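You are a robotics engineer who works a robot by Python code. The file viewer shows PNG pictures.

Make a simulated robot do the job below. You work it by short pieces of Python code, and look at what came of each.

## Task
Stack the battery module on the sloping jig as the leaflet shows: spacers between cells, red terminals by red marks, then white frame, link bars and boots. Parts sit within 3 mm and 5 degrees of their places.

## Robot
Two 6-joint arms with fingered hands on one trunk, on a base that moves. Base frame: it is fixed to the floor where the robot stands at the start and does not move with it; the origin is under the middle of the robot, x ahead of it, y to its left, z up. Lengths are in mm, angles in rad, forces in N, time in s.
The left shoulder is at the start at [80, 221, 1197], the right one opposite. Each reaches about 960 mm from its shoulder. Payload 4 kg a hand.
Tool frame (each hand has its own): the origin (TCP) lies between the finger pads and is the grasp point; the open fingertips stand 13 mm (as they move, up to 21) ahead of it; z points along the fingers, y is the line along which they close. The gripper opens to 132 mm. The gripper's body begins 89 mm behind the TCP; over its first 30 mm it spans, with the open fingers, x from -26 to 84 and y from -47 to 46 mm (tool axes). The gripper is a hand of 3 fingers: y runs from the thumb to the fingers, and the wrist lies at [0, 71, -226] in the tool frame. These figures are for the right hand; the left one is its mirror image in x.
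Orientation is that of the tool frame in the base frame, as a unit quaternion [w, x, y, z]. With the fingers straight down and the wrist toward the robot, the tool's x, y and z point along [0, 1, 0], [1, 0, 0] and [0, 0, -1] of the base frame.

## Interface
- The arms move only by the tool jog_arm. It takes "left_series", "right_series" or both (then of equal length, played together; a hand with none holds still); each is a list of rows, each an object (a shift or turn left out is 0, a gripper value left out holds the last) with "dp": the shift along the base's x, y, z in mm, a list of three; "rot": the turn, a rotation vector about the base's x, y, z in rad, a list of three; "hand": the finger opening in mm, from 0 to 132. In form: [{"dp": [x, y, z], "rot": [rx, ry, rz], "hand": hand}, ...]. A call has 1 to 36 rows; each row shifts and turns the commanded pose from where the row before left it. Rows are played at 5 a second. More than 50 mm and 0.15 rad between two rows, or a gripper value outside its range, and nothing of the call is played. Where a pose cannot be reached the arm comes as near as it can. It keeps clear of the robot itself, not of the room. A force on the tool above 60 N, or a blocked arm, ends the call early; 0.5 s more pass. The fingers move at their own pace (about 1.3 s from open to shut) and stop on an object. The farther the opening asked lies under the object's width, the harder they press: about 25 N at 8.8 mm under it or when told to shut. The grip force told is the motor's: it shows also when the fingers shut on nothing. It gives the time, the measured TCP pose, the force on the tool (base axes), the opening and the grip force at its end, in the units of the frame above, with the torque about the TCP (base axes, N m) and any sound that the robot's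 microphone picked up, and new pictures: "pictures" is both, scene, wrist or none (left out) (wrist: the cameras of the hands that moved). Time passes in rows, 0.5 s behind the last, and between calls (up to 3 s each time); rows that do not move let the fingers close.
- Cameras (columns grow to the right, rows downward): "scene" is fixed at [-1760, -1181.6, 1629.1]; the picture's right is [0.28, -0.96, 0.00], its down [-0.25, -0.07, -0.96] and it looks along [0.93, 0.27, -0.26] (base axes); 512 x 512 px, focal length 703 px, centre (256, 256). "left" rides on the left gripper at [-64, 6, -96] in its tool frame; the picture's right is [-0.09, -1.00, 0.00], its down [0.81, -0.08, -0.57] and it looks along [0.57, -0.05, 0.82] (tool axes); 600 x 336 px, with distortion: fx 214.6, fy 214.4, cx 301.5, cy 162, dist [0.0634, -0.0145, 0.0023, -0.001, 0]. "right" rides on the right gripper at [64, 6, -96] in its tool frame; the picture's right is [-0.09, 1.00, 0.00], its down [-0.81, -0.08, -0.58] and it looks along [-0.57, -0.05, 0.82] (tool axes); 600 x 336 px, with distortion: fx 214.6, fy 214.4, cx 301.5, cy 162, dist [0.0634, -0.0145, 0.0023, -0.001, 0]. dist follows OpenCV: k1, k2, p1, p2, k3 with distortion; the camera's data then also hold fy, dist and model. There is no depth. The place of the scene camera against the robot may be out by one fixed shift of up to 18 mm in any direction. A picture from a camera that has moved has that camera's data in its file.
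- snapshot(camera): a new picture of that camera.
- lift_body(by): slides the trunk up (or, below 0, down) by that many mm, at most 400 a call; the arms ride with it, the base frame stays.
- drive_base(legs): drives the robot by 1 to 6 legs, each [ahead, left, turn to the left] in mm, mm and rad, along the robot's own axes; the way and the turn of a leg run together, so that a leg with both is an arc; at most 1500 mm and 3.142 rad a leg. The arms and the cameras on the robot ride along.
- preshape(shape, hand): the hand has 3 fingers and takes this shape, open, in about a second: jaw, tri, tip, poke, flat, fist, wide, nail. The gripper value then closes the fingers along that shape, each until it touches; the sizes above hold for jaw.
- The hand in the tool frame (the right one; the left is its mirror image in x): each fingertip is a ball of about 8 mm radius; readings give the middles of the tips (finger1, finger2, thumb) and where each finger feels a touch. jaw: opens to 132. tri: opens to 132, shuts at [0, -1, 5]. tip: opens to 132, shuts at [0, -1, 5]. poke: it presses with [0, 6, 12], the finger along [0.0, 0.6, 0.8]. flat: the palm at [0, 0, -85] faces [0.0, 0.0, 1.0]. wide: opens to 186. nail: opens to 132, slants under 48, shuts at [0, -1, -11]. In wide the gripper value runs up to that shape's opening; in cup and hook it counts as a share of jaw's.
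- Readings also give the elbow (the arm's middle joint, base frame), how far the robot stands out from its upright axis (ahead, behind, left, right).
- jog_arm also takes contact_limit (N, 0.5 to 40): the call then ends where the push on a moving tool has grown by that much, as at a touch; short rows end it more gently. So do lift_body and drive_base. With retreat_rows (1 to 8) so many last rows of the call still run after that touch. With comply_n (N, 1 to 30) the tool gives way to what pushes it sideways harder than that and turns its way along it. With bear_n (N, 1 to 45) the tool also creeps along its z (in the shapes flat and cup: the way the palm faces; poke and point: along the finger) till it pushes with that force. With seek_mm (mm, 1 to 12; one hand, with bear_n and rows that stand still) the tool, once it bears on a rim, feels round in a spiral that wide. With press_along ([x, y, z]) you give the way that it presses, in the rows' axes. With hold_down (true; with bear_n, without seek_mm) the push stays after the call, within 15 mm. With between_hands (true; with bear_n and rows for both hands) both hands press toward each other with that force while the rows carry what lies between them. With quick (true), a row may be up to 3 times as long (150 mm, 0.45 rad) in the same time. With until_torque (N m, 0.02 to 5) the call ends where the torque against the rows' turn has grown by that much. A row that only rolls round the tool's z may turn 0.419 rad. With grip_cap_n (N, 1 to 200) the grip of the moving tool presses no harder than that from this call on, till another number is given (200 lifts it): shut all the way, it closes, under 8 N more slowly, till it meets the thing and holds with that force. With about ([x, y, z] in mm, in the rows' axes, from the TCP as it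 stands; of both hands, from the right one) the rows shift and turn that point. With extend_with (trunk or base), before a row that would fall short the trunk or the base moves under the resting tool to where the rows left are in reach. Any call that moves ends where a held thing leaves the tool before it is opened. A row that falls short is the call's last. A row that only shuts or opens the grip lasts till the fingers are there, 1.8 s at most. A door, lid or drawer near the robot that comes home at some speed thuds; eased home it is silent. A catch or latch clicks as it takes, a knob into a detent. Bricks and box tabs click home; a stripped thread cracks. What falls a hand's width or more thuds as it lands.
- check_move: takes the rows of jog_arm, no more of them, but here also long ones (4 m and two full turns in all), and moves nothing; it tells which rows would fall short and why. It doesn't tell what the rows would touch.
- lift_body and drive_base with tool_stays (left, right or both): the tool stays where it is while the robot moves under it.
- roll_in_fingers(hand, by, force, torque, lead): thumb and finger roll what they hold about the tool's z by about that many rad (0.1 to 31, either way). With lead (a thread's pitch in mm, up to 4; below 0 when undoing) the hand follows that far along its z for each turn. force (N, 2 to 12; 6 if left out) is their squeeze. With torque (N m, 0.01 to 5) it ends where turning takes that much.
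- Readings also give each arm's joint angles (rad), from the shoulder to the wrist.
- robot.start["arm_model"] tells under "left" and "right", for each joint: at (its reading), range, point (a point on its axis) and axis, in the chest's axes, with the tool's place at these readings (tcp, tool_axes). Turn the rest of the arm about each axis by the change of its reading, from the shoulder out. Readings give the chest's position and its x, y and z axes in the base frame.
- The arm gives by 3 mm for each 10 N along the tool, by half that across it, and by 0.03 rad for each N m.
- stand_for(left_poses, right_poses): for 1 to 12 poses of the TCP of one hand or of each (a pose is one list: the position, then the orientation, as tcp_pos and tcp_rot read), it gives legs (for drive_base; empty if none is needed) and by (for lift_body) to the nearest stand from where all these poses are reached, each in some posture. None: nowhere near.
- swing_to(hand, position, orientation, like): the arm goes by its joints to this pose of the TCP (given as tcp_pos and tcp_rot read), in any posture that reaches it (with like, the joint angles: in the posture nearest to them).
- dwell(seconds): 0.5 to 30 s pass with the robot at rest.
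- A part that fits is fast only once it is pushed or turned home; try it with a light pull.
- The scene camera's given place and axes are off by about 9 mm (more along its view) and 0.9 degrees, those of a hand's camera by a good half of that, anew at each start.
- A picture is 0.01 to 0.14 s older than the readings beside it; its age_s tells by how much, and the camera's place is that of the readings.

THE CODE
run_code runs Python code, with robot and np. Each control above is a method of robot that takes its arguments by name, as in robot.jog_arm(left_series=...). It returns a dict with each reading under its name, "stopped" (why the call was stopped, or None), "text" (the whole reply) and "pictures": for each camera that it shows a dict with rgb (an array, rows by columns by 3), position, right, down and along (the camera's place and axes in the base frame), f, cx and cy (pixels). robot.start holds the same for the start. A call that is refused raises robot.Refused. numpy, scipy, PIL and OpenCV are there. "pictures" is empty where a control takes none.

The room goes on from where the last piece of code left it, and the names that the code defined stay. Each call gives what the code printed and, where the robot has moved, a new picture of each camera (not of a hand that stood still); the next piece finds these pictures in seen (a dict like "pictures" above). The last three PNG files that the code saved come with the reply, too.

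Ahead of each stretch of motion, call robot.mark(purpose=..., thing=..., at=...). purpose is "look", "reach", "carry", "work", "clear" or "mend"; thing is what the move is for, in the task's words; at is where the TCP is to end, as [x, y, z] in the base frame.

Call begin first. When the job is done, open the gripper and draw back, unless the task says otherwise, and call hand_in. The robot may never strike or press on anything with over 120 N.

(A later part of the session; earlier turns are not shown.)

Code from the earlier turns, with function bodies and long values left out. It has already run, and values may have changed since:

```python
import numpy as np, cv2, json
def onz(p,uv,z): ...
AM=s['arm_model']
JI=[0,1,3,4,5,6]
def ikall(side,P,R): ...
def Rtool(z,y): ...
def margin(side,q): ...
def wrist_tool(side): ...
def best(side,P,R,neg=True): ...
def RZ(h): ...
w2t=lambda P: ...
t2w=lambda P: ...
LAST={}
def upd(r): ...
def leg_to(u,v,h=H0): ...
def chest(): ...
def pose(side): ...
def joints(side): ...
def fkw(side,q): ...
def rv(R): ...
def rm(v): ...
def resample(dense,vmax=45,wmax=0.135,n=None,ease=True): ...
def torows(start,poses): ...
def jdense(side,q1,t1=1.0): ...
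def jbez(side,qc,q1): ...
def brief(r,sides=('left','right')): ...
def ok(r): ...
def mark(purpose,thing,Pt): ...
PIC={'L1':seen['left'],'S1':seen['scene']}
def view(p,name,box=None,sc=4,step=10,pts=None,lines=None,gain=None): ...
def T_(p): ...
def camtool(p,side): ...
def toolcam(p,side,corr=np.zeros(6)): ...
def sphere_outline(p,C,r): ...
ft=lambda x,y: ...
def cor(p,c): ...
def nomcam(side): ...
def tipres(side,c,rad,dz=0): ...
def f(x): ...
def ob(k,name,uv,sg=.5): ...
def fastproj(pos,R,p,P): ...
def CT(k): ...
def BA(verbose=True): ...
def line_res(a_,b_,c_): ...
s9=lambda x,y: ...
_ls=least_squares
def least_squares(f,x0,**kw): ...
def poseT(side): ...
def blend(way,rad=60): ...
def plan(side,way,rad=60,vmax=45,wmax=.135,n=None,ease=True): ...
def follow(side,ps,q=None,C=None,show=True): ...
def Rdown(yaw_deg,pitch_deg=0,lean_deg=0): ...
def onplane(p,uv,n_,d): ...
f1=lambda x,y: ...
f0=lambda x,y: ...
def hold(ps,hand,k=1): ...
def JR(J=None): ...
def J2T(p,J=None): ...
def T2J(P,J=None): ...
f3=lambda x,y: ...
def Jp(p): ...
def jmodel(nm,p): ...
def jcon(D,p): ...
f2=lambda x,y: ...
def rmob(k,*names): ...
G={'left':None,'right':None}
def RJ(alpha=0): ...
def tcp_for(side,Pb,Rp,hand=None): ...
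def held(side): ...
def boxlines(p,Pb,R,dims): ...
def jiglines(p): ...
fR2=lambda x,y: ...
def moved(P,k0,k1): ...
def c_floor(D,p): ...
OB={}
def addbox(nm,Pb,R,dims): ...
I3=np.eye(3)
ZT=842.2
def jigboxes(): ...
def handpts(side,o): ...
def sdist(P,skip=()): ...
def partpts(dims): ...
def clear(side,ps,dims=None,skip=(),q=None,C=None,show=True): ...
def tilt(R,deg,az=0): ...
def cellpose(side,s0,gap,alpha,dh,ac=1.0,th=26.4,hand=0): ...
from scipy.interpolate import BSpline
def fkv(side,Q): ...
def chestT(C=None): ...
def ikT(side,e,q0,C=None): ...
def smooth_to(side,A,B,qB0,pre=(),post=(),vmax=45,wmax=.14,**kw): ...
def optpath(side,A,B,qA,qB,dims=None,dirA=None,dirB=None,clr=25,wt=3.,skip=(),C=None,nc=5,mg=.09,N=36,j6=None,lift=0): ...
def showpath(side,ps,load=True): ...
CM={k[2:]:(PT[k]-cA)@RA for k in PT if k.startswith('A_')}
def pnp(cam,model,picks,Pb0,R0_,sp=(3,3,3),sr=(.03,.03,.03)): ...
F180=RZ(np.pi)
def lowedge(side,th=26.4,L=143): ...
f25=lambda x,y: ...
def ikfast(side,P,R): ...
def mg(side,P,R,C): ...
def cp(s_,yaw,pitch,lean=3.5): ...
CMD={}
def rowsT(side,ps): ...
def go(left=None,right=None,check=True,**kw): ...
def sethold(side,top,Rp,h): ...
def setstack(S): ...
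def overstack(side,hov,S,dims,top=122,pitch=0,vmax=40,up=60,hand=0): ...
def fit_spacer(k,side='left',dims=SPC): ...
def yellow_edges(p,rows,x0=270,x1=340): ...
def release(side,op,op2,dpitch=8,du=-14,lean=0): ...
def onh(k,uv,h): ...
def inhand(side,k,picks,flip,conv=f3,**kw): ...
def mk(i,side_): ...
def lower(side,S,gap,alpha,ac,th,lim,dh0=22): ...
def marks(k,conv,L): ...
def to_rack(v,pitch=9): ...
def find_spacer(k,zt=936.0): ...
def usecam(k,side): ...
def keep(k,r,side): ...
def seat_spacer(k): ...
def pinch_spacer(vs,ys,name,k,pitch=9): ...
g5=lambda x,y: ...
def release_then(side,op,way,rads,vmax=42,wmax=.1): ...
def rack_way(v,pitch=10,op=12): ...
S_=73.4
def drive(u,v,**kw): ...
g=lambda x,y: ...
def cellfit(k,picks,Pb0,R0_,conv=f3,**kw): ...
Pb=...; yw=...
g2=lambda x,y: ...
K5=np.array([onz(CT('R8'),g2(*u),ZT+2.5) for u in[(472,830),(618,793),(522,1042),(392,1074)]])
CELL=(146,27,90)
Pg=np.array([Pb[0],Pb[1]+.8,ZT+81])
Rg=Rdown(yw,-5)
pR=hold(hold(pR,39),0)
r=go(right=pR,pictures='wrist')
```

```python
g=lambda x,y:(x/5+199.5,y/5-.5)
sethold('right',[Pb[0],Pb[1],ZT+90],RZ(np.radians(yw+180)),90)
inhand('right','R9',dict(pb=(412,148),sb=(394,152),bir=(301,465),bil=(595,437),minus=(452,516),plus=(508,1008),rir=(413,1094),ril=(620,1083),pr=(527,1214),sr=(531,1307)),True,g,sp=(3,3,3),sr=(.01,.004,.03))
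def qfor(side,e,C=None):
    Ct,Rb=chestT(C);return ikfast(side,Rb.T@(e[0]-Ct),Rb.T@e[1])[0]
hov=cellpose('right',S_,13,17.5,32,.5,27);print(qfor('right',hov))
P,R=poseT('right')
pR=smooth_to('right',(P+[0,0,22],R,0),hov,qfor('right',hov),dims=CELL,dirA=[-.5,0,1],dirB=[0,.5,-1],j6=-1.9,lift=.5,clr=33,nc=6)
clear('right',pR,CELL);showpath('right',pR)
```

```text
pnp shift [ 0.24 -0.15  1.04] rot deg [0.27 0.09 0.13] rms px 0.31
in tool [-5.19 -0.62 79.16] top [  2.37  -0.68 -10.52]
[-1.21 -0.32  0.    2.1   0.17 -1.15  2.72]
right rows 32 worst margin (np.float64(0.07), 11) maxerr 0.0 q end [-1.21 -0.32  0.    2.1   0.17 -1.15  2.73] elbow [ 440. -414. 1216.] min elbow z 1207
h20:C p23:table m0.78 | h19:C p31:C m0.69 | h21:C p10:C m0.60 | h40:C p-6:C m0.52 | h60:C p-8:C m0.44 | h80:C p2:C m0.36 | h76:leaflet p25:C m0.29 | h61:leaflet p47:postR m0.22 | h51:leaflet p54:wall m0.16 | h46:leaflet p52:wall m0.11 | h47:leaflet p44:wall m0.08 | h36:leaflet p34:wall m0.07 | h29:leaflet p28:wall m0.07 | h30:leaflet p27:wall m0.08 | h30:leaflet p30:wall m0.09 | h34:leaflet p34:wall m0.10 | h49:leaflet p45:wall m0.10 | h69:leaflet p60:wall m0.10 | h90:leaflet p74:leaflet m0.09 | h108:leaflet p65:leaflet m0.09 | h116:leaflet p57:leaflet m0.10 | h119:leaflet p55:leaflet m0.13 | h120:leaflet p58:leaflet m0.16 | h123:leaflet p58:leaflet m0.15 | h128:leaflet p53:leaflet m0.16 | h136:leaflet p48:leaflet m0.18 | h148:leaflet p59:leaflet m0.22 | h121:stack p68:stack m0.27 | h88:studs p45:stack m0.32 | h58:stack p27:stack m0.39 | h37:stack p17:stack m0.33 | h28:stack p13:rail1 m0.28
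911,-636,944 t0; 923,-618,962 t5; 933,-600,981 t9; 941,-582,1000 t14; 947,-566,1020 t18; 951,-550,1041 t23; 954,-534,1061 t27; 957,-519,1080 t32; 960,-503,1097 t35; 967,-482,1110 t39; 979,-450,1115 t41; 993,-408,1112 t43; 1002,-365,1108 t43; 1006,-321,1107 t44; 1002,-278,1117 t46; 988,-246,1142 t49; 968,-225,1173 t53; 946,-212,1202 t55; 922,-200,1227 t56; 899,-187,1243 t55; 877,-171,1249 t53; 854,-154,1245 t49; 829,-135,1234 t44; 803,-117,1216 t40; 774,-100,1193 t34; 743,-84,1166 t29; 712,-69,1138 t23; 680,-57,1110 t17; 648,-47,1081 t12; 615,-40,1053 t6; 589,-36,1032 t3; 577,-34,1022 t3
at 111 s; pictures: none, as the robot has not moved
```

```python
import inspect
_src_opt=optpath
def optpath(side,A,B,qA,qB,dims=None,dirA=None,dirB=None,clr=25,wt=3.,skip=(),C=None,nc=5,mg=.09,N=40,j6=None,lift=0,via=None):
    Ct,Rb=chestT(C);k=3;n_=nc+2;kn=np.r_[[0]*k,np.linspace(0,1,n_-k+1),[1]*k]
    ts=np.linspace(0,1,N);Bm=BSpline.design_matrix(ts,kn,k).toarray();rg=np.array(AM[side]['range'])[JI]
    H=handpts(side,max(A[2],B[2],dims[1] if dims and dims[1]<60 else 0));pp=H[:,:3];rr_=H[:,3]
    if dims:
        b,Am=G[side];x=b+np.array([[i*dims[0]/2,j*dims[1]/2,kk*dims[2]] for i in(-1,-.5,0,.5,1) for j in((-1,1) if dims[1]<60 else (-1,-.5,0,.5,1)) for kk in(0,1)])@Am.T;pp=np.r_[pp,x];rr_=np.r_[rr_,np.zeros(len(x))]
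    def poses(Q):
        p,R,el,wr=fkv(side,Q);return Ct+p@Rb.T,Rb@R,Ct+el@Rb.T,Ct+wr@Rb.T
    def dist(X):
        d=np.full(X.shape[:2],1e9)
        for nm,(c,Ro,h) in OB.items():
            if nm in skip: continue
            q=np.abs((X-c)@Ro)-h;d=np.minimum(d,np.linalg.norm(np.maximum(q,0),axis=2)+np.minimum(q.max(2),0)-(12 if nm in('leaflet','wall','table') else 0))
        return d
    def dmin(p,R): return (dist(p[:,None]+np.einsum('nij,mj->nmi',R,pp))-rr_).min(1)
    d0=dmin(np.array([A[0],B[0]]),np.array([A[1],B[1]]))
    def ctrl(x): return np.vstack([qA[JI],x.reshape(nc,6),qB[JI]])
    def f(x):
        Q=Bm@ctrl(x);p,R,el,wr=poses(Q);dp=np.diff(p,axis=0);dR=np.diff(R,axis=0).reshape(N-1,9)/1.414
        need=np.minimum(clr,np.minimum(d0[0]+.3*np.linalg.norm(p-A[0],axis=1),d0[1]+.3*np.linalg.norm(p-B[0],axis=1)))
        up=-R[:,2,2] if not dims else (R@G[side][1])[:,2,2]
        arm=dist(el[:,None]+(wr-el)[:,None]*np.linspace(0,.8,5)[None,:,None]).min(1)-55
        out=[dp.ravel()/45,dR.ravel()/.135,np.diff(dp,axis=0).ravel()/10,np.diff(dR,axis=0).ravel()/.04,wt*np.arccos(np.clip(up,-1,.99999))*1.5,np.maximum(0,need-dmin(p,R))/2,np.maximum(0,15-arm)/2,np.maximum(0,mg-np.minimum(Q-rg[:,0],rg[:,1]-Q)).ravel()*100]
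        for dd,v in((dirA,dp[0]),(dirB,dp[-1])):
            if dd is not None: out.append((v/np.linalg.norm(v)-np.array(dd)/np.linalg.norm(dd))*4)
        return np.concatenate(out)
    x0=np.array([qA[JI]+(qB-qA)[JI]*t for t in np.linspace(0,1,n_)[1:-1]])
    if j6: x0[1:-1,4]=j6
    x0[:,2]+=lift
    if via is not None:
        V=np.array([A[0]]+list(via)+[B[0]],float);sv=np.r_[0,np.cumsum(np.linalg.norm(np.diff(V,axis=0),axis=1))];Vt=np.array([np.interp(ts*sv[-1],sv,V[:,i]) for i in range(3)]).T
        def f0(x):
            Q=Bm@ctrl(x);p,R,_,_=poses(Q);up=-R[:,2,2] if not dims else (R@G[side][1])[:,2,2]
            return np.r_[(p-Vt).ravel()/10,np.arccos(np.clip(up,-1,.99999))*3,np.diff(Q,axis=0).ravel()*5,np.maximum(0,mg-np.minimum(Q-rg[:,0],rg[:,1]-Q)).ravel()*100]
        x0=_ls(f0,x0.ravel(),max_nfev=30).x
    r=_ls(f,x0.ravel(),max_nfev=50,x_scale=.05)
    tt=np.linspace(0,1,100);p,R,_,_=poses(BSpline.design_matrix(tt,kn,k).toarray()@ctrl(r.x))
    return [(p[i],R[i],A[2]+(B[2]-A[2])*tt[i]) for i in range(100)]
pR=smooth_to('right',(P+[0,0,22],R,0),hov,qfor('right',hov),dims=CELL,dirA=[-1,0,.8],dirB=[0,.5,-1],clr=33,nc=6,via=[[800,-620,990],[670,-520,1000],[620,-340,1100],[610,-130,1125]])
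clear('right',pR,CELL);showpath('right',pR)
```

```text
right rows 31 worst margin (np.float64(0.09), 23) maxerr 0.0 q end [-1.21 -0.32  0.    2.1   0.17 -1.15  2.73] elbow [ 440. -414. 1216.] min elbow z 1208
h20:C p23:table m0.78 | h38:C p39:table m0.63 | h65:C p51:table m0.50 | h97:C p60:table m0.39 | h129:C p64:table m0.30 | h132:table p64:table m0.23 | h131:table p62:table m0.18 | h127:table p57:table m0.14 | h122:table p51:table m0.11 | h118:table p47:table m0.10 | h114:table p45:table m0.09 | h113:table p45:table m0.09 | h113:table p47:table m0.09 | h113:rail-1 p50:table m0.09 | h106:rail-1 p40:slope m0.09 | h103:slope p34:slope m0.10 | h93:rail-1 p33:slope m0.10 | h85:rail-1 p36:slope m0.10 | h82:rail-1 p41:slope m0.09 | h82:slope p46:slope m0.09 | h86:slope p49:slope m0.09 | h91:slope p44:rail1 m0.09 | h89:rail1 p35:rail1 m0.10 | h101:rail1 p35:rail1 m0.09 | h112:rail1 p48:rail1 m0.10 | h121:rail1 p62:rail1 m0.12 | h127:rail1 p67:rail1 m0.16 | h114:stack p61:rail1 m0.23 | h75:stack p42:stack m0.32 | h43:stack p22:stack m0.34 | h28:stack p13:rail1 m0.28
911,-637,944 t0; 883,-634,960 t1; 848,-627,973 t1; 808,-616,981 t1; 768,-600,986 t1; 729,-580,987 t2; 692,-556,986 t3; 658,-529,983 t5; 629,-501,979 t7; 604,-473,975 t9; 584,-447,973 t10; 567,-423,972 t12; 554,-402,972 t13; 544,-385,975 t13; 537,-370,978 t13; 533,-359,983 t13; 533,-350,990 t13; 538,-344,998 t13; 548,-339,1009 t12; 563,-333,1022 t11; 584,-323,1041 t9; 612,-303,1065 t6; 635,-275,1090 t4; 651,-240,1110 t2; 656,-198,1120 t2; 648,-155,1120 t1; 630,-117,1110 t1; 607,-85,1090 t1; 587,-59,1062 t2; 579,-42,1035 t2; 577,-34,1022 t3
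at 111 s; pictures: none, as the robot has not moved
```

```python
mark('carry','third cell',pR[-1][0])
r=go(right=pR,pictures='wrist')
if r: keep('R10',r,'right');view(PIC['R10'],'a.png',(110,0,470,290),5,20);print(LAST['right_fingertips'])
```

```text
NOT MOVED: right hand would fall short: row 11, 12, 13, 14, 15, 16, 18, 19, 20, 21, 22, 23, 24, 25, 26, 27, 28, 29, 30, 31 (row 11: the arm would meet the robot's body; short by 33.0 mm and 0.14 rad; another posture of the arm reaches the last pose; with extend_with the robot looks for a place from which the rows are in reach)
right fingertips at the last pose, as now bent (base frame): [[435.0, -402.0, 1019.0], [416.0, -388.0, 1017.0], [449.0, -364.0, 1018.0]]
at 111 s; pictures: scene
```

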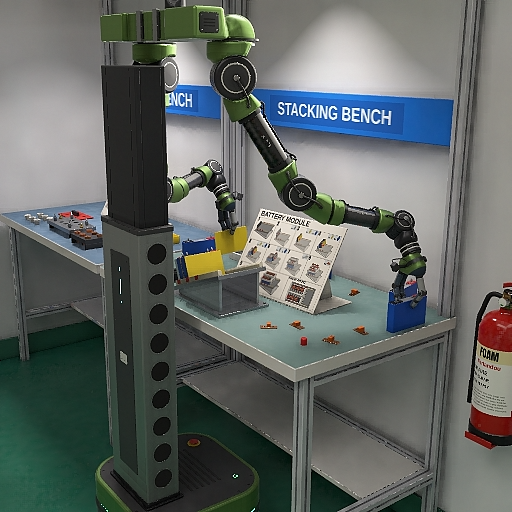

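```python
Ct,Rb=chestT();fo=follow('right',pR)
for i,(q,e,pts) in enumerate(fo): print(i+1,q.round(2),'elb',(pts[3]-Ct).round(),'wr',(pts[5]-Ct).round())
S=CT('S0');PIC['S9']=seen['scene']
for u in[(107,228),(152,232),(174,228),(101,66),(145,64),(165,66)]: print(u,[ (onz(S,u,z)-Ct).round() for z in((1090,1110) if u[1]>200 else (1480,1500))])
```

```text
right rows 31 worst margin (np.float64(0.09), 23) maxerr 0.0 q end [-1.21 -0.32  0.    2.1   0.17 -1.15  2.73] elbow [ 440. -414. 1216.] min elbow z 1208
1 [ 0.46  0.4   0.    1.02 -0.69 -1.23 -1.9 ] elb [ 241. -302. -329.] wr [ 540. -449. -414.]
2 [ 0.48  0.34  0.    1.17 -0.68 -1.37 -1.87] elb [ 221. -296. -339.] wr [ 522. -452. -397.]
3 [ 0.5   0.27  0.    1.31 -0.69 -1.5  -1.82] elb [ 196. -286. -351.] wr [ 496. -451. -385.]
4 [ 0.52  0.17  0.    1.47 -0.69 -1.61 -1.77] elb [ 166. -272. -362.] wr [ 463. -444. -377.]
5 [ 0.54  0.07  0.    1.6  -0.7  -1.7  -1.7 ] elb [ 133. -254. -371.] wr [ 427. -432. -372.]
6 [ 0.56 -0.03  0.    1.73 -0.69 -1.78 -1.61] elb [  99. -234. -376.] wr [ 390. -418. -370.]
7 [ 0.58 -0.14  0.    1.84 -0.67 -1.83 -1.51] elb [  64. -212. -376.] wr [ 353. -400. -369.]
8 [ 0.59 -0.25  0.    1.94 -0.63 -1.87 -1.38] elb [  29. -189. -372.] wr [ 316. -380. -371.]
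9 [ 0.6  -0.36  0.    2.01 -0.57 -1.9  -1.24] elb [  -3. -167. -364.] wr [ 282. -360. -373.]
10 [ 0.6  -0.46  0.    2.07 -0.5  -1.91 -1.09] elb [ -32. -147. -353.] wr [ 252. -340. -375.]
11 [ 0.6  -0.55  0.    2.12 -0.42 -1.92 -0.94] elb [ -57. -130. -340.] wr [ 226. -322. -377.]
12 [ 0.59 -0.62  0.    2.16 -0.34 -1.92 -0.78] elb [ -79. -116. -327.] wr [ 204. -306. -377.]
13 [ 0.58 -0.69  0.    2.19 -0.25 -1.92 -0.63] elb [ -97. -106. -314.] wr [ 185. -292. -376.]
14 [ 0.57 -0.74  0.    2.21 -0.17 -1.92 -0.47] elb [-113.  -99. -302.] wr [ 170. -281. -373.]
15 [ 0.55 -0.79  0.    2.24 -0.08 -1.91 -0.3 ] elb [-127.  -95. -291.] wr [ 159. -271. -370.]
16 [ 0.53 -0.82  0.    2.26  0.01 -1.91 -0.14] elb [-138.  -95. -283.] wr [ 151. -264. -365.]
17 [ 0.5  -0.84  0.    2.29  0.1  -1.91  0.03] elb [-146.  -99. -278.] wr [ 148. -259. -359.]
18 [ 0.46 -0.85  0.    2.31  0.19 -1.91  0.22] elb [-152. -107. -277.] wr [ 149. -257. -351.]
19 [ 0.41 -0.84  0.    2.34  0.29 -1.91  0.42] elb [-155. -119. -279.] wr [ 155. -255. -341.]
20 [ 0.35 -0.81  0.    2.37  0.39 -1.92  0.64] elb [-154. -137. -286.] wr [ 167. -254. -328.]
21 [ 0.26 -0.76  0.    2.4   0.5  -1.92  0.9 ] elb [-146. -162. -298.] wr [ 187. -250. -311.]
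22 [ 0.13 -0.68  0.    2.44  0.61 -1.92  1.21] elb [-126. -193. -316.] wr [ 214. -239. -288.]
23 [-0.01 -0.59  0.    2.46  0.68 -1.9   1.48] elb [ -99. -223. -333.] wr [ 239. -219. -265.]
24 [-0.19 -0.5   0.    2.48  0.7  -1.86  1.73] elb [ -67. -248. -347.] wr [ 256. -187. -247.]
25 [-0.38 -0.43  0.    2.47  0.67 -1.78  1.93] elb [ -37. -266. -356.] wr [ 263. -148. -236.]
26 [-0.57 -0.4   0.    2.44  0.61 -1.67  2.1 ] elb [ -15. -280. -360.] wr [ 255. -107. -237.]
27 [-0.75 -0.39  0.    2.4   0.53 -1.55  2.24] elb [  -0. -294. -362.] wr [ 237.  -71. -248.]
28 [-0.93 -0.38  0.    2.34  0.44 -1.41  2.39] elb [  15. -304. -362.] wr [ 213.  -40. -268.]
29 [-1.08 -0.37  0.    2.24  0.33 -1.27  2.54] elb [  31. -308. -364.] wr [ 190.  -10. -296.]
30 [-1.18 -0.34  0.    2.15  0.23 -1.19  2.66] elb [  43. -302. -366.] wr [ 174.   13. -321.]
31 [-1.21 -0.32  0.    2.1   0.17 -1.15  2.73] elb [  49. -297. -368.] wr [ 169.   24. -333.]
(107, 228) [array([ -98.,  256., -494.]), array([-134.,  176., -474.])]
(152, 232) [array([  -4.,  119., -494.]), array([ -44.,   45., -474.])]
(174, 228) [array([  82.,  126., -494.]), array([  40.,   52., -474.])]
(101, 66) [array([ 7752., 17333.,  -104.]), array([ 6541., 14696.,   -84.])]
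(145, 64) [array([15708., 29656.,  -104.]), array([13404., 25326.,   -84.])]
(165, 66) [array([ 9821., 17331.,  -104.]), array([ 8326., 14694.,   -84.])]
at 111 s; pictures: none, as the robot has not moved
```

```python
def coldist(el):
    q=np.abs(el[...,:2]-[-178,0])-[83,85];return np.linalg.norm(np.maximum(q,0),axis=-1)+np.minimum(q.max(-1),0)
def optpath(side,A,B,qA,qB,dims=None,dirA=None,dirB=None,clr=25,wt=3.,skip=(),C=None,nc=5,mg=.09,N=40,j6=None,lift=0,via=None):
    Ct,Rb=chestT(C);k=3;n_=nc+2;kn=np.r_[[0]*k,np.linspace(0,1,n_-k+1),[1]*k]
    ts=np.linspace(0,1,N);Bm=BSpline.design_matrix(ts,kn,k).toarray();rg=np.array(AM[side]['range'])[JI]
    H=handpts(side,max(A[2],B[2],dims[1] if dims and dims[1]<60 else 0));pp=H[:,:3];rr_=H[:,3]
    if dims:
        b,Am=G[side];x=b+np.array([[i*dims[0]/2,j*dims[1]/2,kk*dims[2]] for i in(-1,-.5,0,.5,1) for j in((-1,1) if dims[1]<60 else (-1,-.5,0,.5,1)) for kk in(0,1)])@Am.T;pp=np.r_[pp,x];rr_=np.r_[rr_,np.zeros(len(x))]
    def poses(Q):
        p,R,el,wr=fkv(side,Q);return Ct+p@Rb.T,Rb@R,Ct+el@Rb.T,Ct+wr@Rb.T
    def dist(X):
        d=np.full(X.shape[:2],1e9)
        for nm,(c,Ro,h) in OB.items():
            if nm in skip: continue
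            q=np.abs((X-c)@Ro)-h;d=np.minimum(d,np.linalg.norm(np.maximum(q,0),axis=2)+np.minimum(q.max(2),0)-(12 if nm in('leaflet','wall','table') else 0))
        return d
    def dmin(p,R): return (dist(p[:,None]+np.einsum('nij,mj->nmi',R,pp))-rr_).min(1)
    d0=dmin(np.array([A[0],B[0]]),np.array([A[1],B[1]]))
    def ctrl(x): return np.vstack([qA[JI],x.reshape(nc,6),qB[JI]])
    def lim(Q,el): return np.r_[np.maximum(0,mg-np.minimum(Q-rg[:,0],rg[:,1]-Q)).ravel()*100,np.maximum(0,105-coldist((el-Ct)@Rb))/3]
    def f(x):
        Q=Bm@ctrl(x);p,R,el,wr=poses(Q);dp=np.diff(p,axis=0);dR=np.diff(R,axis=0).reshape(N-1,9)/1.414
        need=np.minimum(clr,np.minimum(d0[0]+.3*np.linalg.norm(p-A[0],axis=1),d0[1]+.3*np.linalg.norm(p-B[0],axis=1)))
        up=-R[:,2,2] if not dims else (R@G[side][1])[:,2,2]
        arm=dist(el[:,None]+(wr-el)[:,None]*np.linspace(0,.8,5)[None,:,None]).min(1)-55
        out=[dp.ravel()/45,dR.ravel()/.135,np.diff(dp,axis=0).ravel()/10,np.diff(dR,axis=0).ravel()/.04,wt*np.arccos(np.clip(up,-1,.99999))*1.5,np.maximum(0,need-dmin(p,R))/2,np.maximum(0,15-arm)/2,lim(Q,el)]
        for dd,v in((dirA,dp[0]),(dirB,dp[-1])):
            if dd is not None: out.append((v/np.linalg.norm(v)-np.array(dd)/np.linalg.norm(dd))*4)
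        return np.concatenate(out)
    x0=np.array([qA[JI]+(qB-qA)[JI]*t for t in np.linspace(0,1,n_)[1:-1]])
    if j6: x0[1:-1,4]=j6
    x0[:,2]+=lift
    if via is not None:
        V=np.array([A[0]]+list(via)+[B[0]],float);sv=np.r_[0,np.cumsum(np.linalg.norm(np.diff(V,axis=0),axis=1))];Vt=np.array([np.interp(ts*sv[-1],sv,V[:,i]) for i in range(3)]).T
        def f0(x):
            Q=Bm@ctrl(x);p,R,el,_=poses(Q);up=-R[:,2,2] if not dims else (R@G[side][1])[:,2,2]
            return np.r_[(p-Vt).ravel()/10,np.arccos(np.clip(up,-1,.99999))*3,np.diff(Q,axis=0).ravel()*5,lim(Q,el)]
        x0=_ls(f0,x0.ravel(),max_nfev=30).x
    r=_ls(f,x0.ravel(),max_nfev=50,x_scale=.05)
    tt=np.linspace(0,1,100);p,R,_,_=poses(BSpline.design_matrix(tt,kn,k).toarray()@ctrl(r.x))
    return [(p[i],R[i],A[2]+(B[2]-A[2])*tt[i]) for i in range(100)]
pR=smooth_to('right',(P+[0,0,22],R,0),hov,qfor('right',hov),dims=CELL,dirA=[-1,0,.8],dirB=[0,.5,-1],clr=33,nc=6,wt=2,via=[[800,-620,990],[680,-520,1000],[640,-340,1100],[610,-130,1125]])
fo=clear('right',pR,CELL);showpath('right',pR);print(coldist(np.array([x[2][3]-Ct for x in fo])).round())
print(robot.check_move(right_series=rowsT('right',pR))['text'][:300])
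```

```text
right rows 29 worst margin (np.float64(0.09), 22) maxerr 0.0 q end [-1.21 -0.32  0.    2.1   0.17 -1.15  2.73] elbow [ 440. -414. 1216.] min elbow z 1208
h20:C p23:table m0.78 | h42:C p45:table m0.62 | h66:C p46:C m0.47 | h90:C p47:C m0.34 | h113:C p67:C m0.23 | h105:leaflet p66:table m0.16 | h91:leaflet p57:table m0.12 | h89:leaflet p49:table m0.10 | h96:leaflet p45:table m0.09 | h108:leaflet p45:table m0.09 | h121:leaflet p50:table m0.09 | h118:slope p55:slope m0.09 | h116:slope p48:slope m0.09 | h115:rail1 p42:slope m0.09 | h110:slope p38:slope m0.09 | h100:slope p35:slope m0.09 | h91:slope p33:slope m0.09 | h86:slope p34:slope m0.09 | h81:rail1 p36:slope m0.09 | h75:rail1 p39:slope m0.09 | h78:rail1 p35:rail1 m0.11 | h95:rail1 p32:rail1 m0.10 | h117:rail1 p51:rail1 m0.09 | h132:rail1 p71:rail1 m0.10 | h139:rail1 p77:rail1 m0.14 | h116:stack p67:rail1 m0.22 | h76:stack p43:stack m0.32 | h43:stack p22:stack m0.32 | h28:stack p13:rail1 m0.28
911,-637,944 t0; 880,-631,967 t1; 848,-614,984 t1; 817,-589,995 t2; 788,-557,997 t3; 760,-524,993 t5; 733,-491,986 t8; 705,-458,980 t11; 680,-431,978 t14; 662,-410,979 t17; 648,-394,982 t19; 640,-381,988 t21; 634,-370,994 t22; 631,-360,1001 t23; 630,-351,1009 t23; 630,-342,1018 t22; 631,-332,1027 t21; 633,-321,1037 t20; 637,-308,1050 t18; 642,-291,1065 t15; 649,-268,1084 t13; 653,-233,1106 t11; 650,-192,1122 t9; 638,-151,1127 t6; 619,-113,1119 t4; 599,-81,1097 t3; 584,-58,1063 t2; 578,-42,1035 t3; 577,-34,1022 t3
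[400. 370. 341. 309. 273. 234. 193. 155. 126. 110. 104. 105. 108. 111. 115. 121. 127. 136. 146. 159. 175. 193. 209. 222. 234. 247. 257. 258. 256.]
every row is in reach
right fingertips at the last pose, as now bent (base frame): [[436.0, -402.0, 1019.0], [417.0, -387.0, 1017.0], [449.0, -364.0, 1018.0]]
at 111 s; pictures: scene
```

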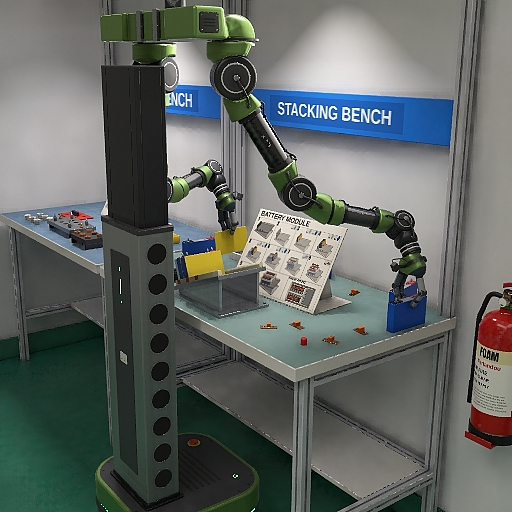

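```python
mark('carry','third cell',pR[-1][0])
r=go(right=pR,pictures='wrist')
if r: keep('R10',r,'right');view(PIC['R10'],'a.png',(110,0,470,290),5,20);print(LAST['right_fingertips'])
```

```text
right T [ 577.5  -33.9 1023.5] z [0.081, -0.046, -0.996] y [0.006, -0.999, 0.047] F [-1.  -0.7 -7.1] open 24.6 grip 25.1 q [-1.21 -0.32  0.    2.11  0.18 -1.15  2.72] touch [[11.8, 13.5, 4.3], [-10.5, 13.6, 3.4], [-0.3, -14.6, 2.8]]
t 117.7 base [234.7, -325.9, -0.654] chest [238.2, -325.5, 1583.4] stopped None
  >> right joints allow a turn about the tool's z of: [0.175, -1.396]
  >> stops so far: 1
  err right [-0.4  0.9  1.1] [ 0.36  0.17 -0.1 ]
[[11.7, 17.8, 4.9], [-12.4, 18.2, 4.9], [-0.2, -19.7, 2.6]]
at 118 s; pictures: scene, right, a.png
```

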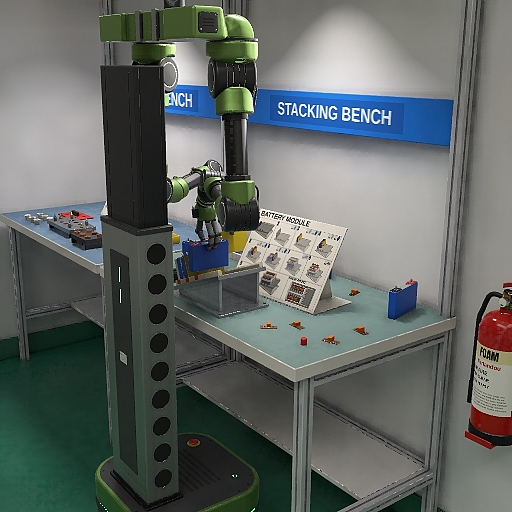

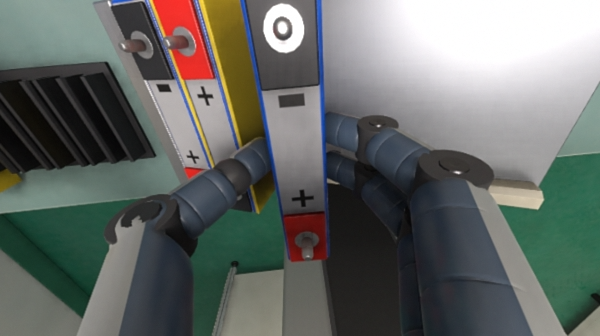

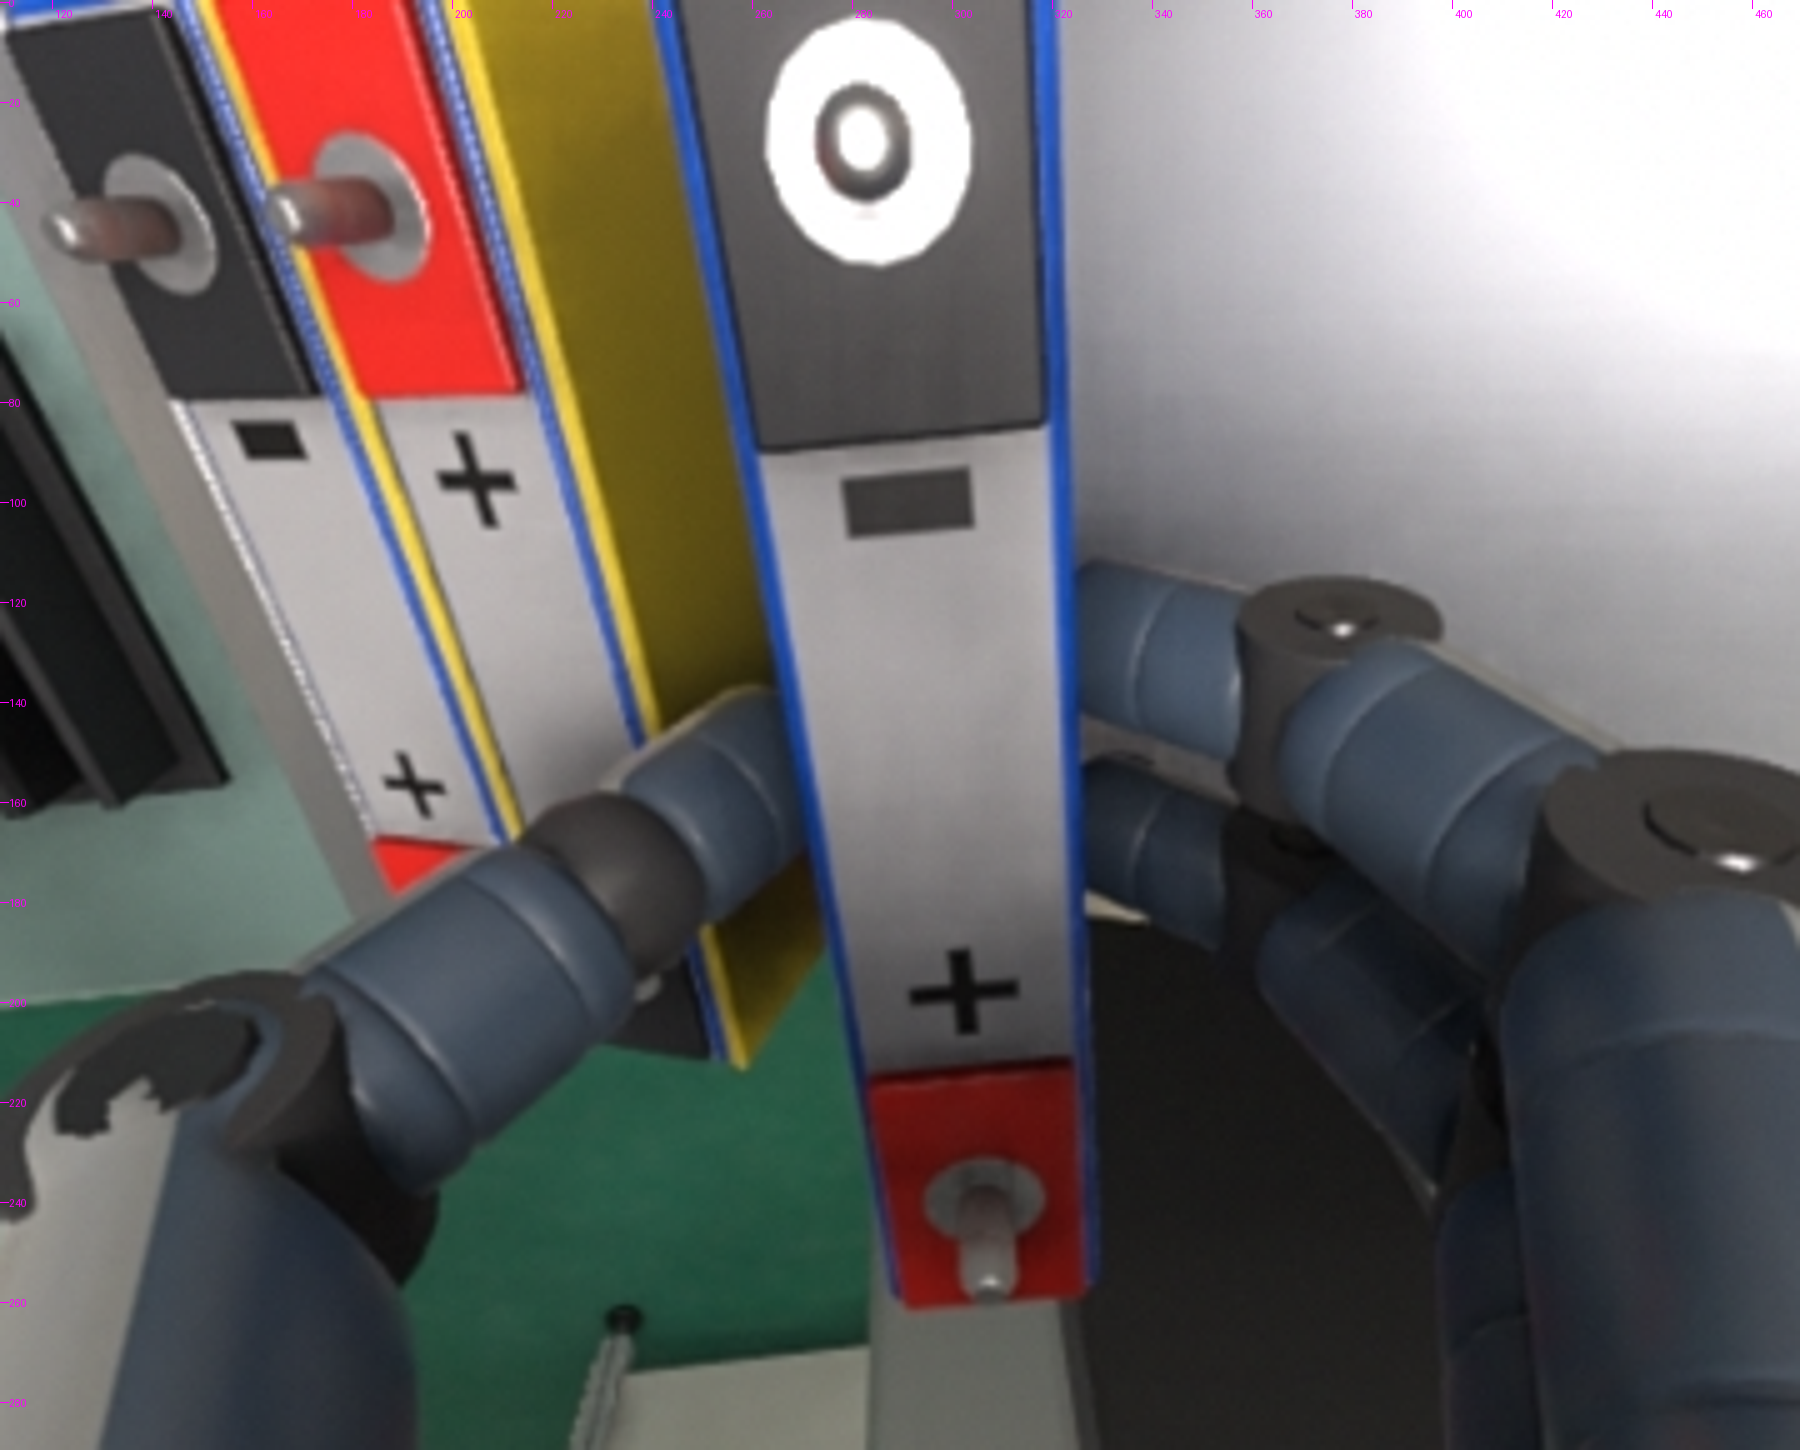

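```python
g=lambda x,y:(x/5+109.5,y/5-.5)
inhand('right','R10',dict(pb=(868,141),sb=(862,138),bir=(759,453),bil=(1046,426),minus=(908,503),plus=(964,992),rir=(870,1078),ril=(1073,1067),pr=(985,1198),sr=(990,1287)),True,g,sp=(2,2,2),sr=(.02,.015,.03))
SC=lambda i:26.3+30.1*(i-1)
def stackfit(k,picks,conv,sr=(.004,.004,.006)):
    model={}
    for nm in picks:
        i=int(nm[0]);x=CM[nm[1:]]@(F180 if i%2 else I3);model[nm]=np.array([x[0],x[1]-SC(i),x[2]])
    Pb,Rp=pnp(CT(k),model,{a_:conv(*u) for a_,u in picks.items()},J2T([.3,0,0]),RJ(),sp=(5,5,4),sr=sr)
    imax=max(int(n_[0]) for n_ in picks);c_=T2J(Pb+Rp@[0,-SC(imax),90])-[0,SC(imax),90];print('stack top offset (across, s, h)',c_);return c_
off=stackfit('R10',{'1pb':(160,224),'1minus':(270,440),'1plus':(414,785),'2pr':(372,207),'2plus':(477,480)},g)
print(onh('R10',g(738,1068),90+off[2]),onh('R10',g(470,3),90+off[2]));lowedge('right',27,146)
```

```text
pnp shift [-0.48  0.41 -1.85] rot deg [-1.28 -0.02  0.15] rms px 0.27
in tool [-4.9  -2.07 81.02] top [ 2.69 -0.13 -8.63]
pnp shift [-0.05  0.8   0.93] rot deg [-0.04 -0.16  0.45] rms px 0.32
stack top offset (across, s, h) [ 0.67 -0.81  0.97]
[-73.06  71.18  90.97] [68.91 72.68 90.97]
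foot corners (near-down, near-up, far-down, far-up) [[-71.3, 83.1, 41.2], [-71.2, 108.6, 32.4], [74.7, 82.7, 41.2], [74.8, 108.2, 32.4]] alpha 18.9
at 118 s; pictures: none, as the robot has not moved
```

```python
S_=73.0;setstack(S_)
pR=lower('right',S_,1.8,17.5,.7,27,9)
mark('carry','third cell',pR[-1][0])
r=go(right=pR,contact_limit=9,pictures='wrist');keep('R11',r,'right');lowedge('right',27,146);print(len(pR),w2t(LAST['right_moment']))
```

```text
right rows 11 worst margin (np.float64(0.28), 3) maxerr 0.0 q end [-1.2  -0.32  0.    2.    0.18 -1.07  2.7 ] elbow [ 435. -411. 1216.] min elbow z 1214
h24:stack p8:stack m0.29 | h21:stack p6:stack m0.28 | h17:stack p5:stack m0.28 | h14:stack p3:stack m0.28 | h12:stack p3:stack m0.28 | h10:stack p2:stack m0.28 | h8:stack p2:stack m0.29 | h7:stack p2:stack m0.29 | h6:stack p2:stack m0.30 | h4:stack p2:stack m0.30 | h3:stack p2:stack m0.30
right T [ 577.9  -32.  1000.4] z [0.087, -0.069, -0.994] y [0.007, -0.998, 0.07] F [-0.3 -1.  -8.5] open 24.7 grip 24.7 q [-1.22 -0.31  0.    2.04  0.16 -1.11  2.72] touch [[12.1, 14.0, 3.7], [-11.0, 13.5, 4.1], [0.2, -14.1, 3.6]]
t 120.1 base [234.7, -325.8, -0.654] chest [238.0, -325.4, 1583.4] stopped stopped in row 9 (right hand): the force on the tool changed by as much as was asked; the commanded pose now lies on the row's line, as far along as the tool got
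  >> right joints allow a turn about the tool's z of: [0.175, -1.396]
  >> stops so far: 1
  >> stopped in row 9 (right hand): the force on the tool changed by as much as was asked; the commanded pose now lies on the row's line, as far along as the tool got
foot corners (near-down, near-up, far-down, far-up) [[-72.3, 75.7, 20.3], [-72.3, 101.4, 12.0], [73.7, 75.4, 20.2], [73.7, 101.1, 11.9]] alpha 17.9
11 [-0.04  0.02 -0.02]
at 120 s; pictures: scene, right
```

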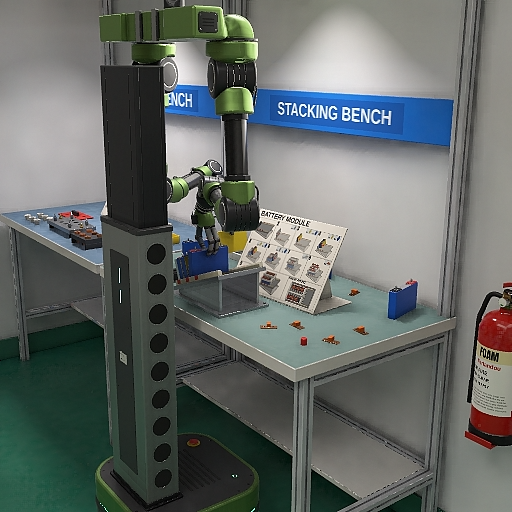

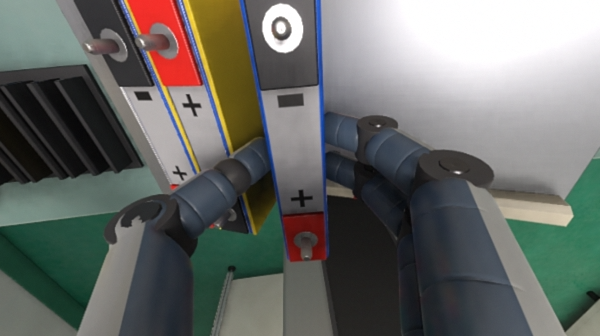

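```python
r=robot.dwell(seconds=1.0);print(w2t(r['right_ft_force']),w2t(r['right_moment']))
view(PIC['R11'],'a.png',(70,0,430,290),5,20)
```

```text
[ 1.41 -0.69 -7.9 ] [-0.   -0.03  0.04]
at 121 s; pictures: scene, a.png
```

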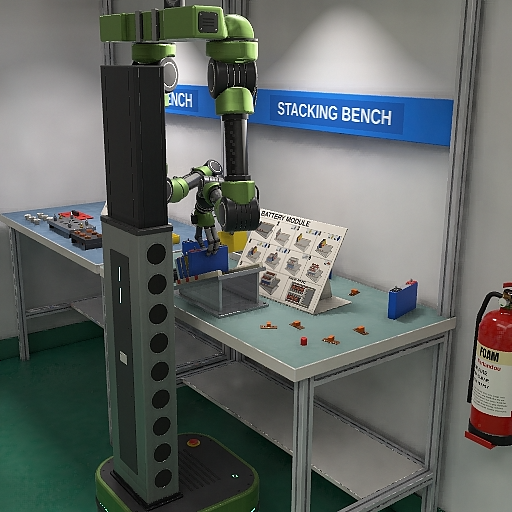

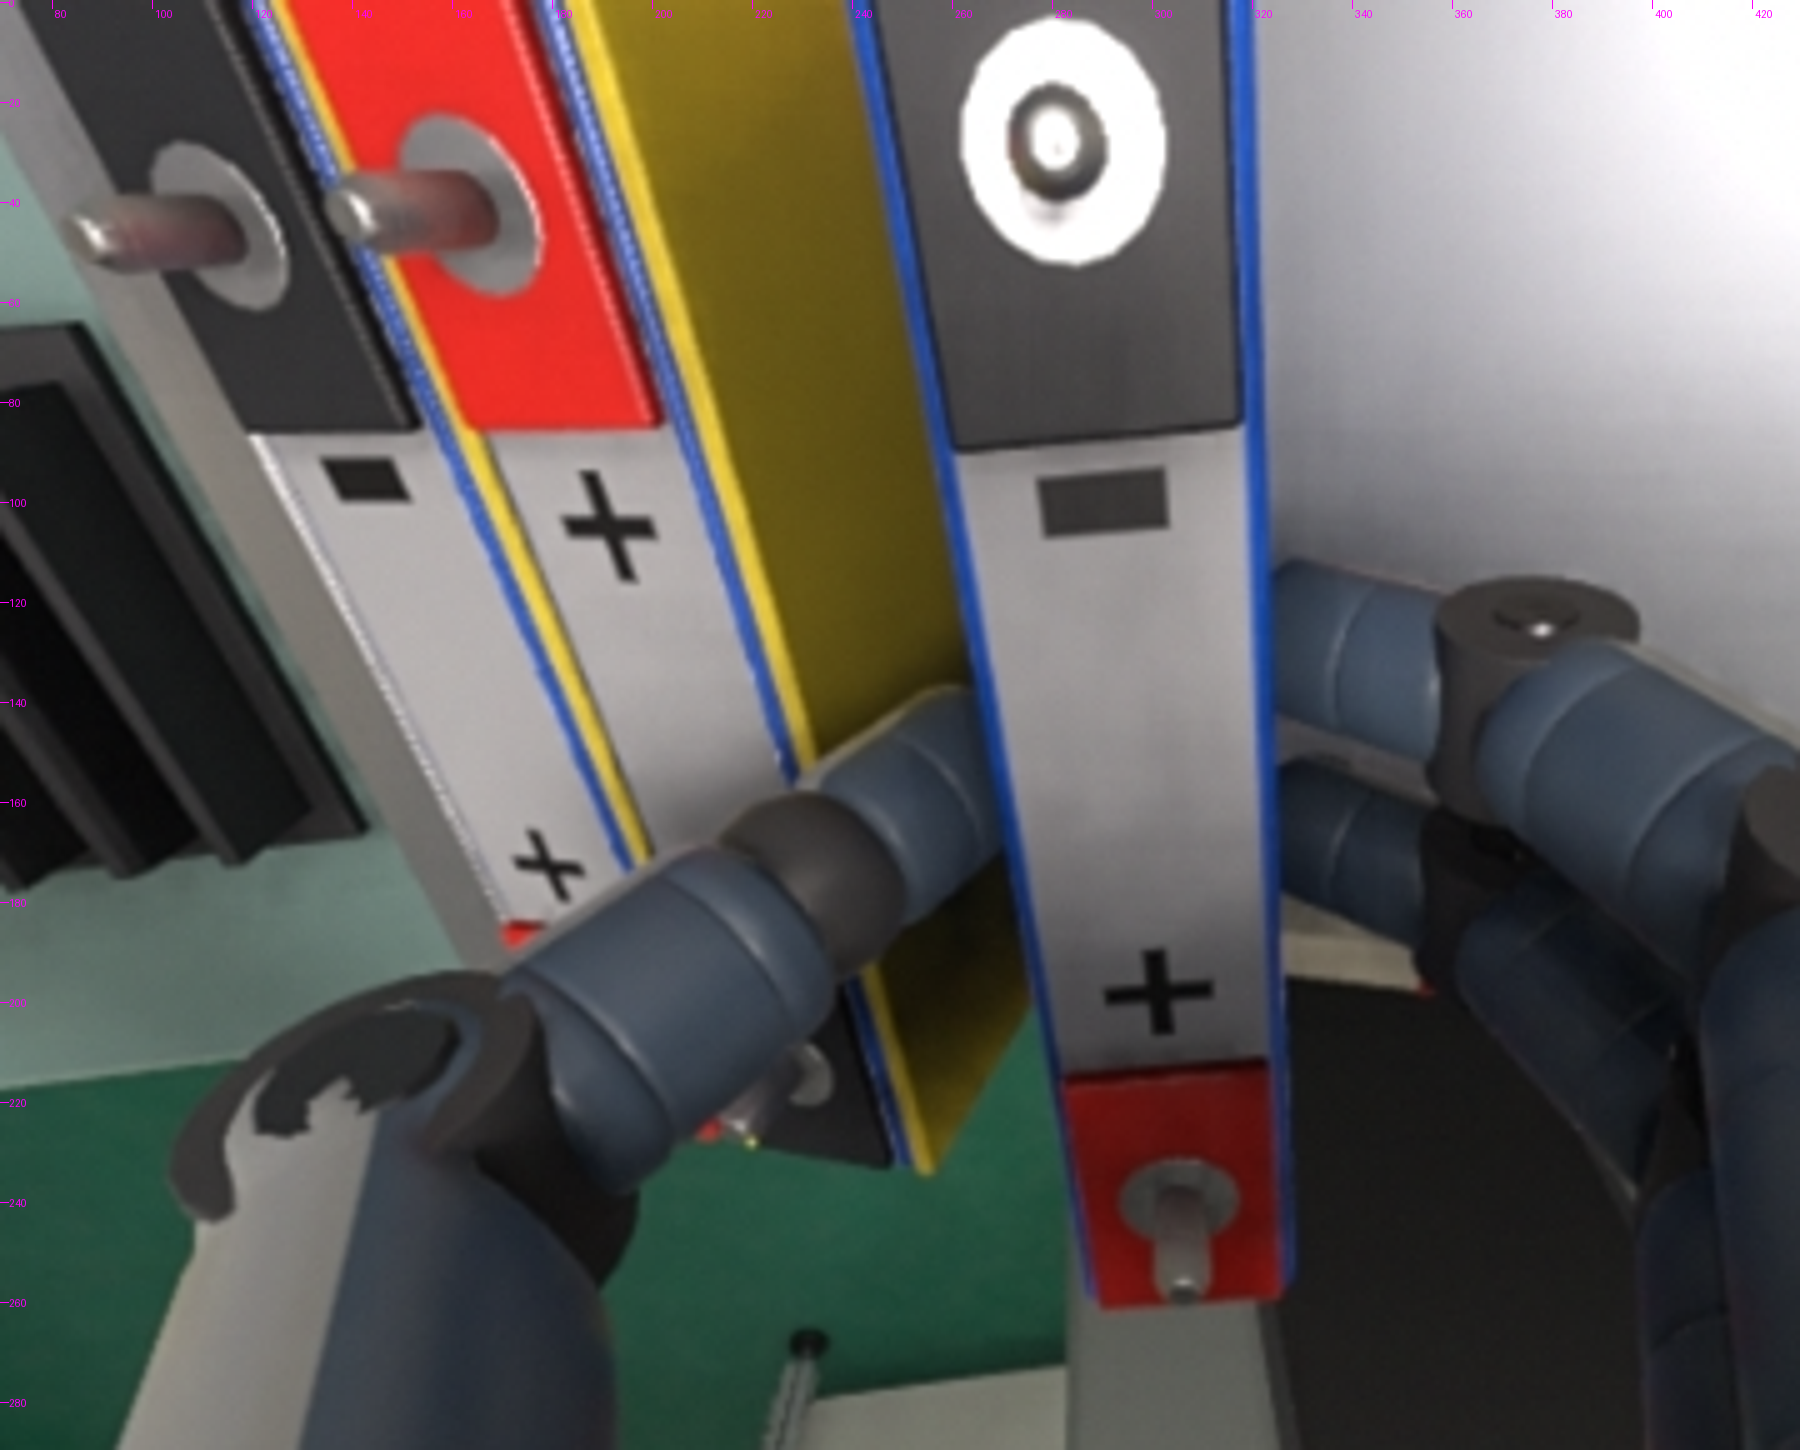

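```python
g=lambda x,y:(x/5+69.5,y/5-.5)
off=stackfit('R11',{'1pb':(220,226),'1minus':(366,479),'1plus':(549,865),'2pr':(471,204),'2plus':(609,526),'2pb':(795,1074)},g)
Pb,Rp=held('right');print('held top',T2J(Pb+Rp@[0,0,90]),'foot',T2J(Pb),'pitch deg',np.degrees((Rp[:,0]@JR())[2]))
print(onh('R11',g(922,1172),90+off[2]),onh('R11',g(590,3),90+off[2]))
print('near rail',[onh('R11',g(*u),h).round(1) for u,h in[((1330,908),0),((1330,936),11.4),((1330,978),19.5)]])
```

```text
pnp shift [-0.35 -0.48  1.8 ] rot deg [-0.23  0.01  0.51] rms px 0.59
stack top offset (across, s, h) [0.45 0.45 2.03]
held top [  0.82 116.1  101.75] foot [ 0.71 88.4  16.11] pitch deg -0.044480808897714656
[-71.51  72.09  92.03] [65.44 73.22 92.03]
near rail [array([-84.6, 117.7,  -0. ]), array([-83.1, 119.4,  11.4]), array([-87.1, 120.6,  19.5])]
at 121 s; pictures: none, as the robot has not moved
```

```python
P,R=poseT('right');M=JR();CMD.pop('right',None)
pR=plan('right',[(P+M@[.7,-.3,-.5],R),(P+M@[.7,-.6,-15],R)],1,2.5,.05,ease=False)
mark('carry','third cell',pR[-1][0])
r=go(right=pR,contact_limit=10,comply_n=2,pictures='wrist');keep('R12',r,'right');lowedge('right',27,146);print(len(pR),w2t(LAST['right_moment']))
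```

```text
right T [577.2 -36.5 992.5] z [0.085, -0.068, -0.994] y [0.005, -0.998, 0.069] F [ 0.3  0.7 -6.1] open 23.6 grip 25.3 q [-1.22 -0.32  0.    2.02  0.17 -1.09  2.71] touch [[12.1, 13.5, 4.9], [-12.1, 13.3, 4.6], [0.3, -12.9, 2.8]]
t 123.2 base [234.7, -325.8, -0.654] chest [238.2, -325.7, 1583.3] stopped stopped in row 7 (right hand): the force on the tool changed by as much as was asked; the commanded pose now lies on the row's line, as far along as the tool got
  >> right joints allow a turn about the tool's z of: [0.175, -1.396]
  >> stops so far: 1
  >> stopped in row 7 (right hand): the force on the tool changed by as much as was asked; the commanded pose now lies on the row's line, as far along as the tool got
foot corners (near-down, near-up, far-down, far-up) [[-72.8, 74.8, 11.7], [-72.8, 100.5, 3.4], [73.2, 74.8, 11.6], [73.2, 100.5, 3.3]] alpha 17.8
7 [-0.02  0.02  0.01]
at 123 s; pictures: scene, right
```

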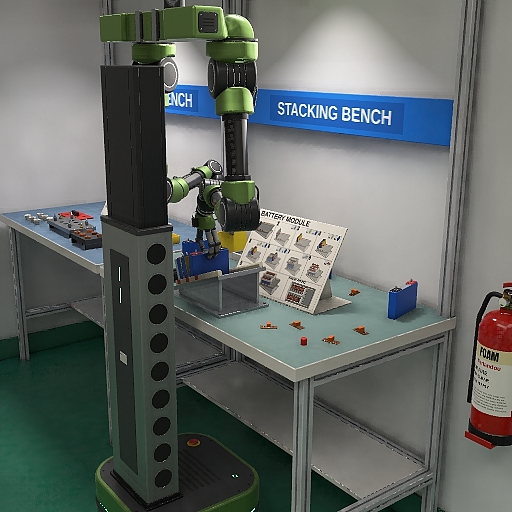

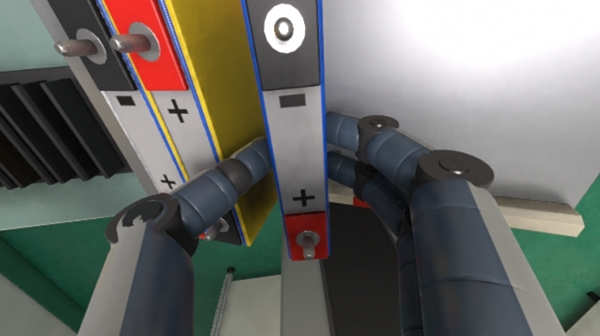

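```python
CMD.pop('right',None)
pR=release('right',33,40,dpitch=6,lean=0,du=-6);clear('right',pR)
mark('clear','third cell',pR[-1][0])
r=go(right=pR,pictures='wrist');keep('R13',r,'right');view(PIC['R13'],'a.png',(130,0,400,240),6,20)
```

```text
right rows 9 worst margin (np.float64(0.17), 8) maxerr 0.0 q end [-1.33 -0.27  0.    2.17 -0.   -1.25  2.83] elbow [ 449. -397. 1212.] min elbow z 1212
h5:stack m0.30 | h5:stack m0.30 | h8:stack m0.29 | h14:stack m0.28 | h24:studs m0.26 | h31:studs m0.23 | h41:studs m0.20 | h49:studs m0.18 | h53:studs m0.17
right T [ 570.8  -15.8 1058. ] z [0.192, -0.069, -0.979] y [-0.001, -0.998, 0.07] F [0.3 0.1 0. ] open 39.2 grip 0.0 q [-1.34 -0.27  0.    2.17 -0.01 -1.24  2.84] touch None
t 126.6 base [234.7, -325.9, -0.654] chest [237.7, -325.4, 1583.4] stopped None
  >> right joints allow a turn about the tool's z of: [0.0, -1.222]
  >> stops so far: 1
  err right [-0.2 -0.8 -3. ] [-0.03 -0.22  0.08]
at 127 s; pictures: scene, right, a.png
```

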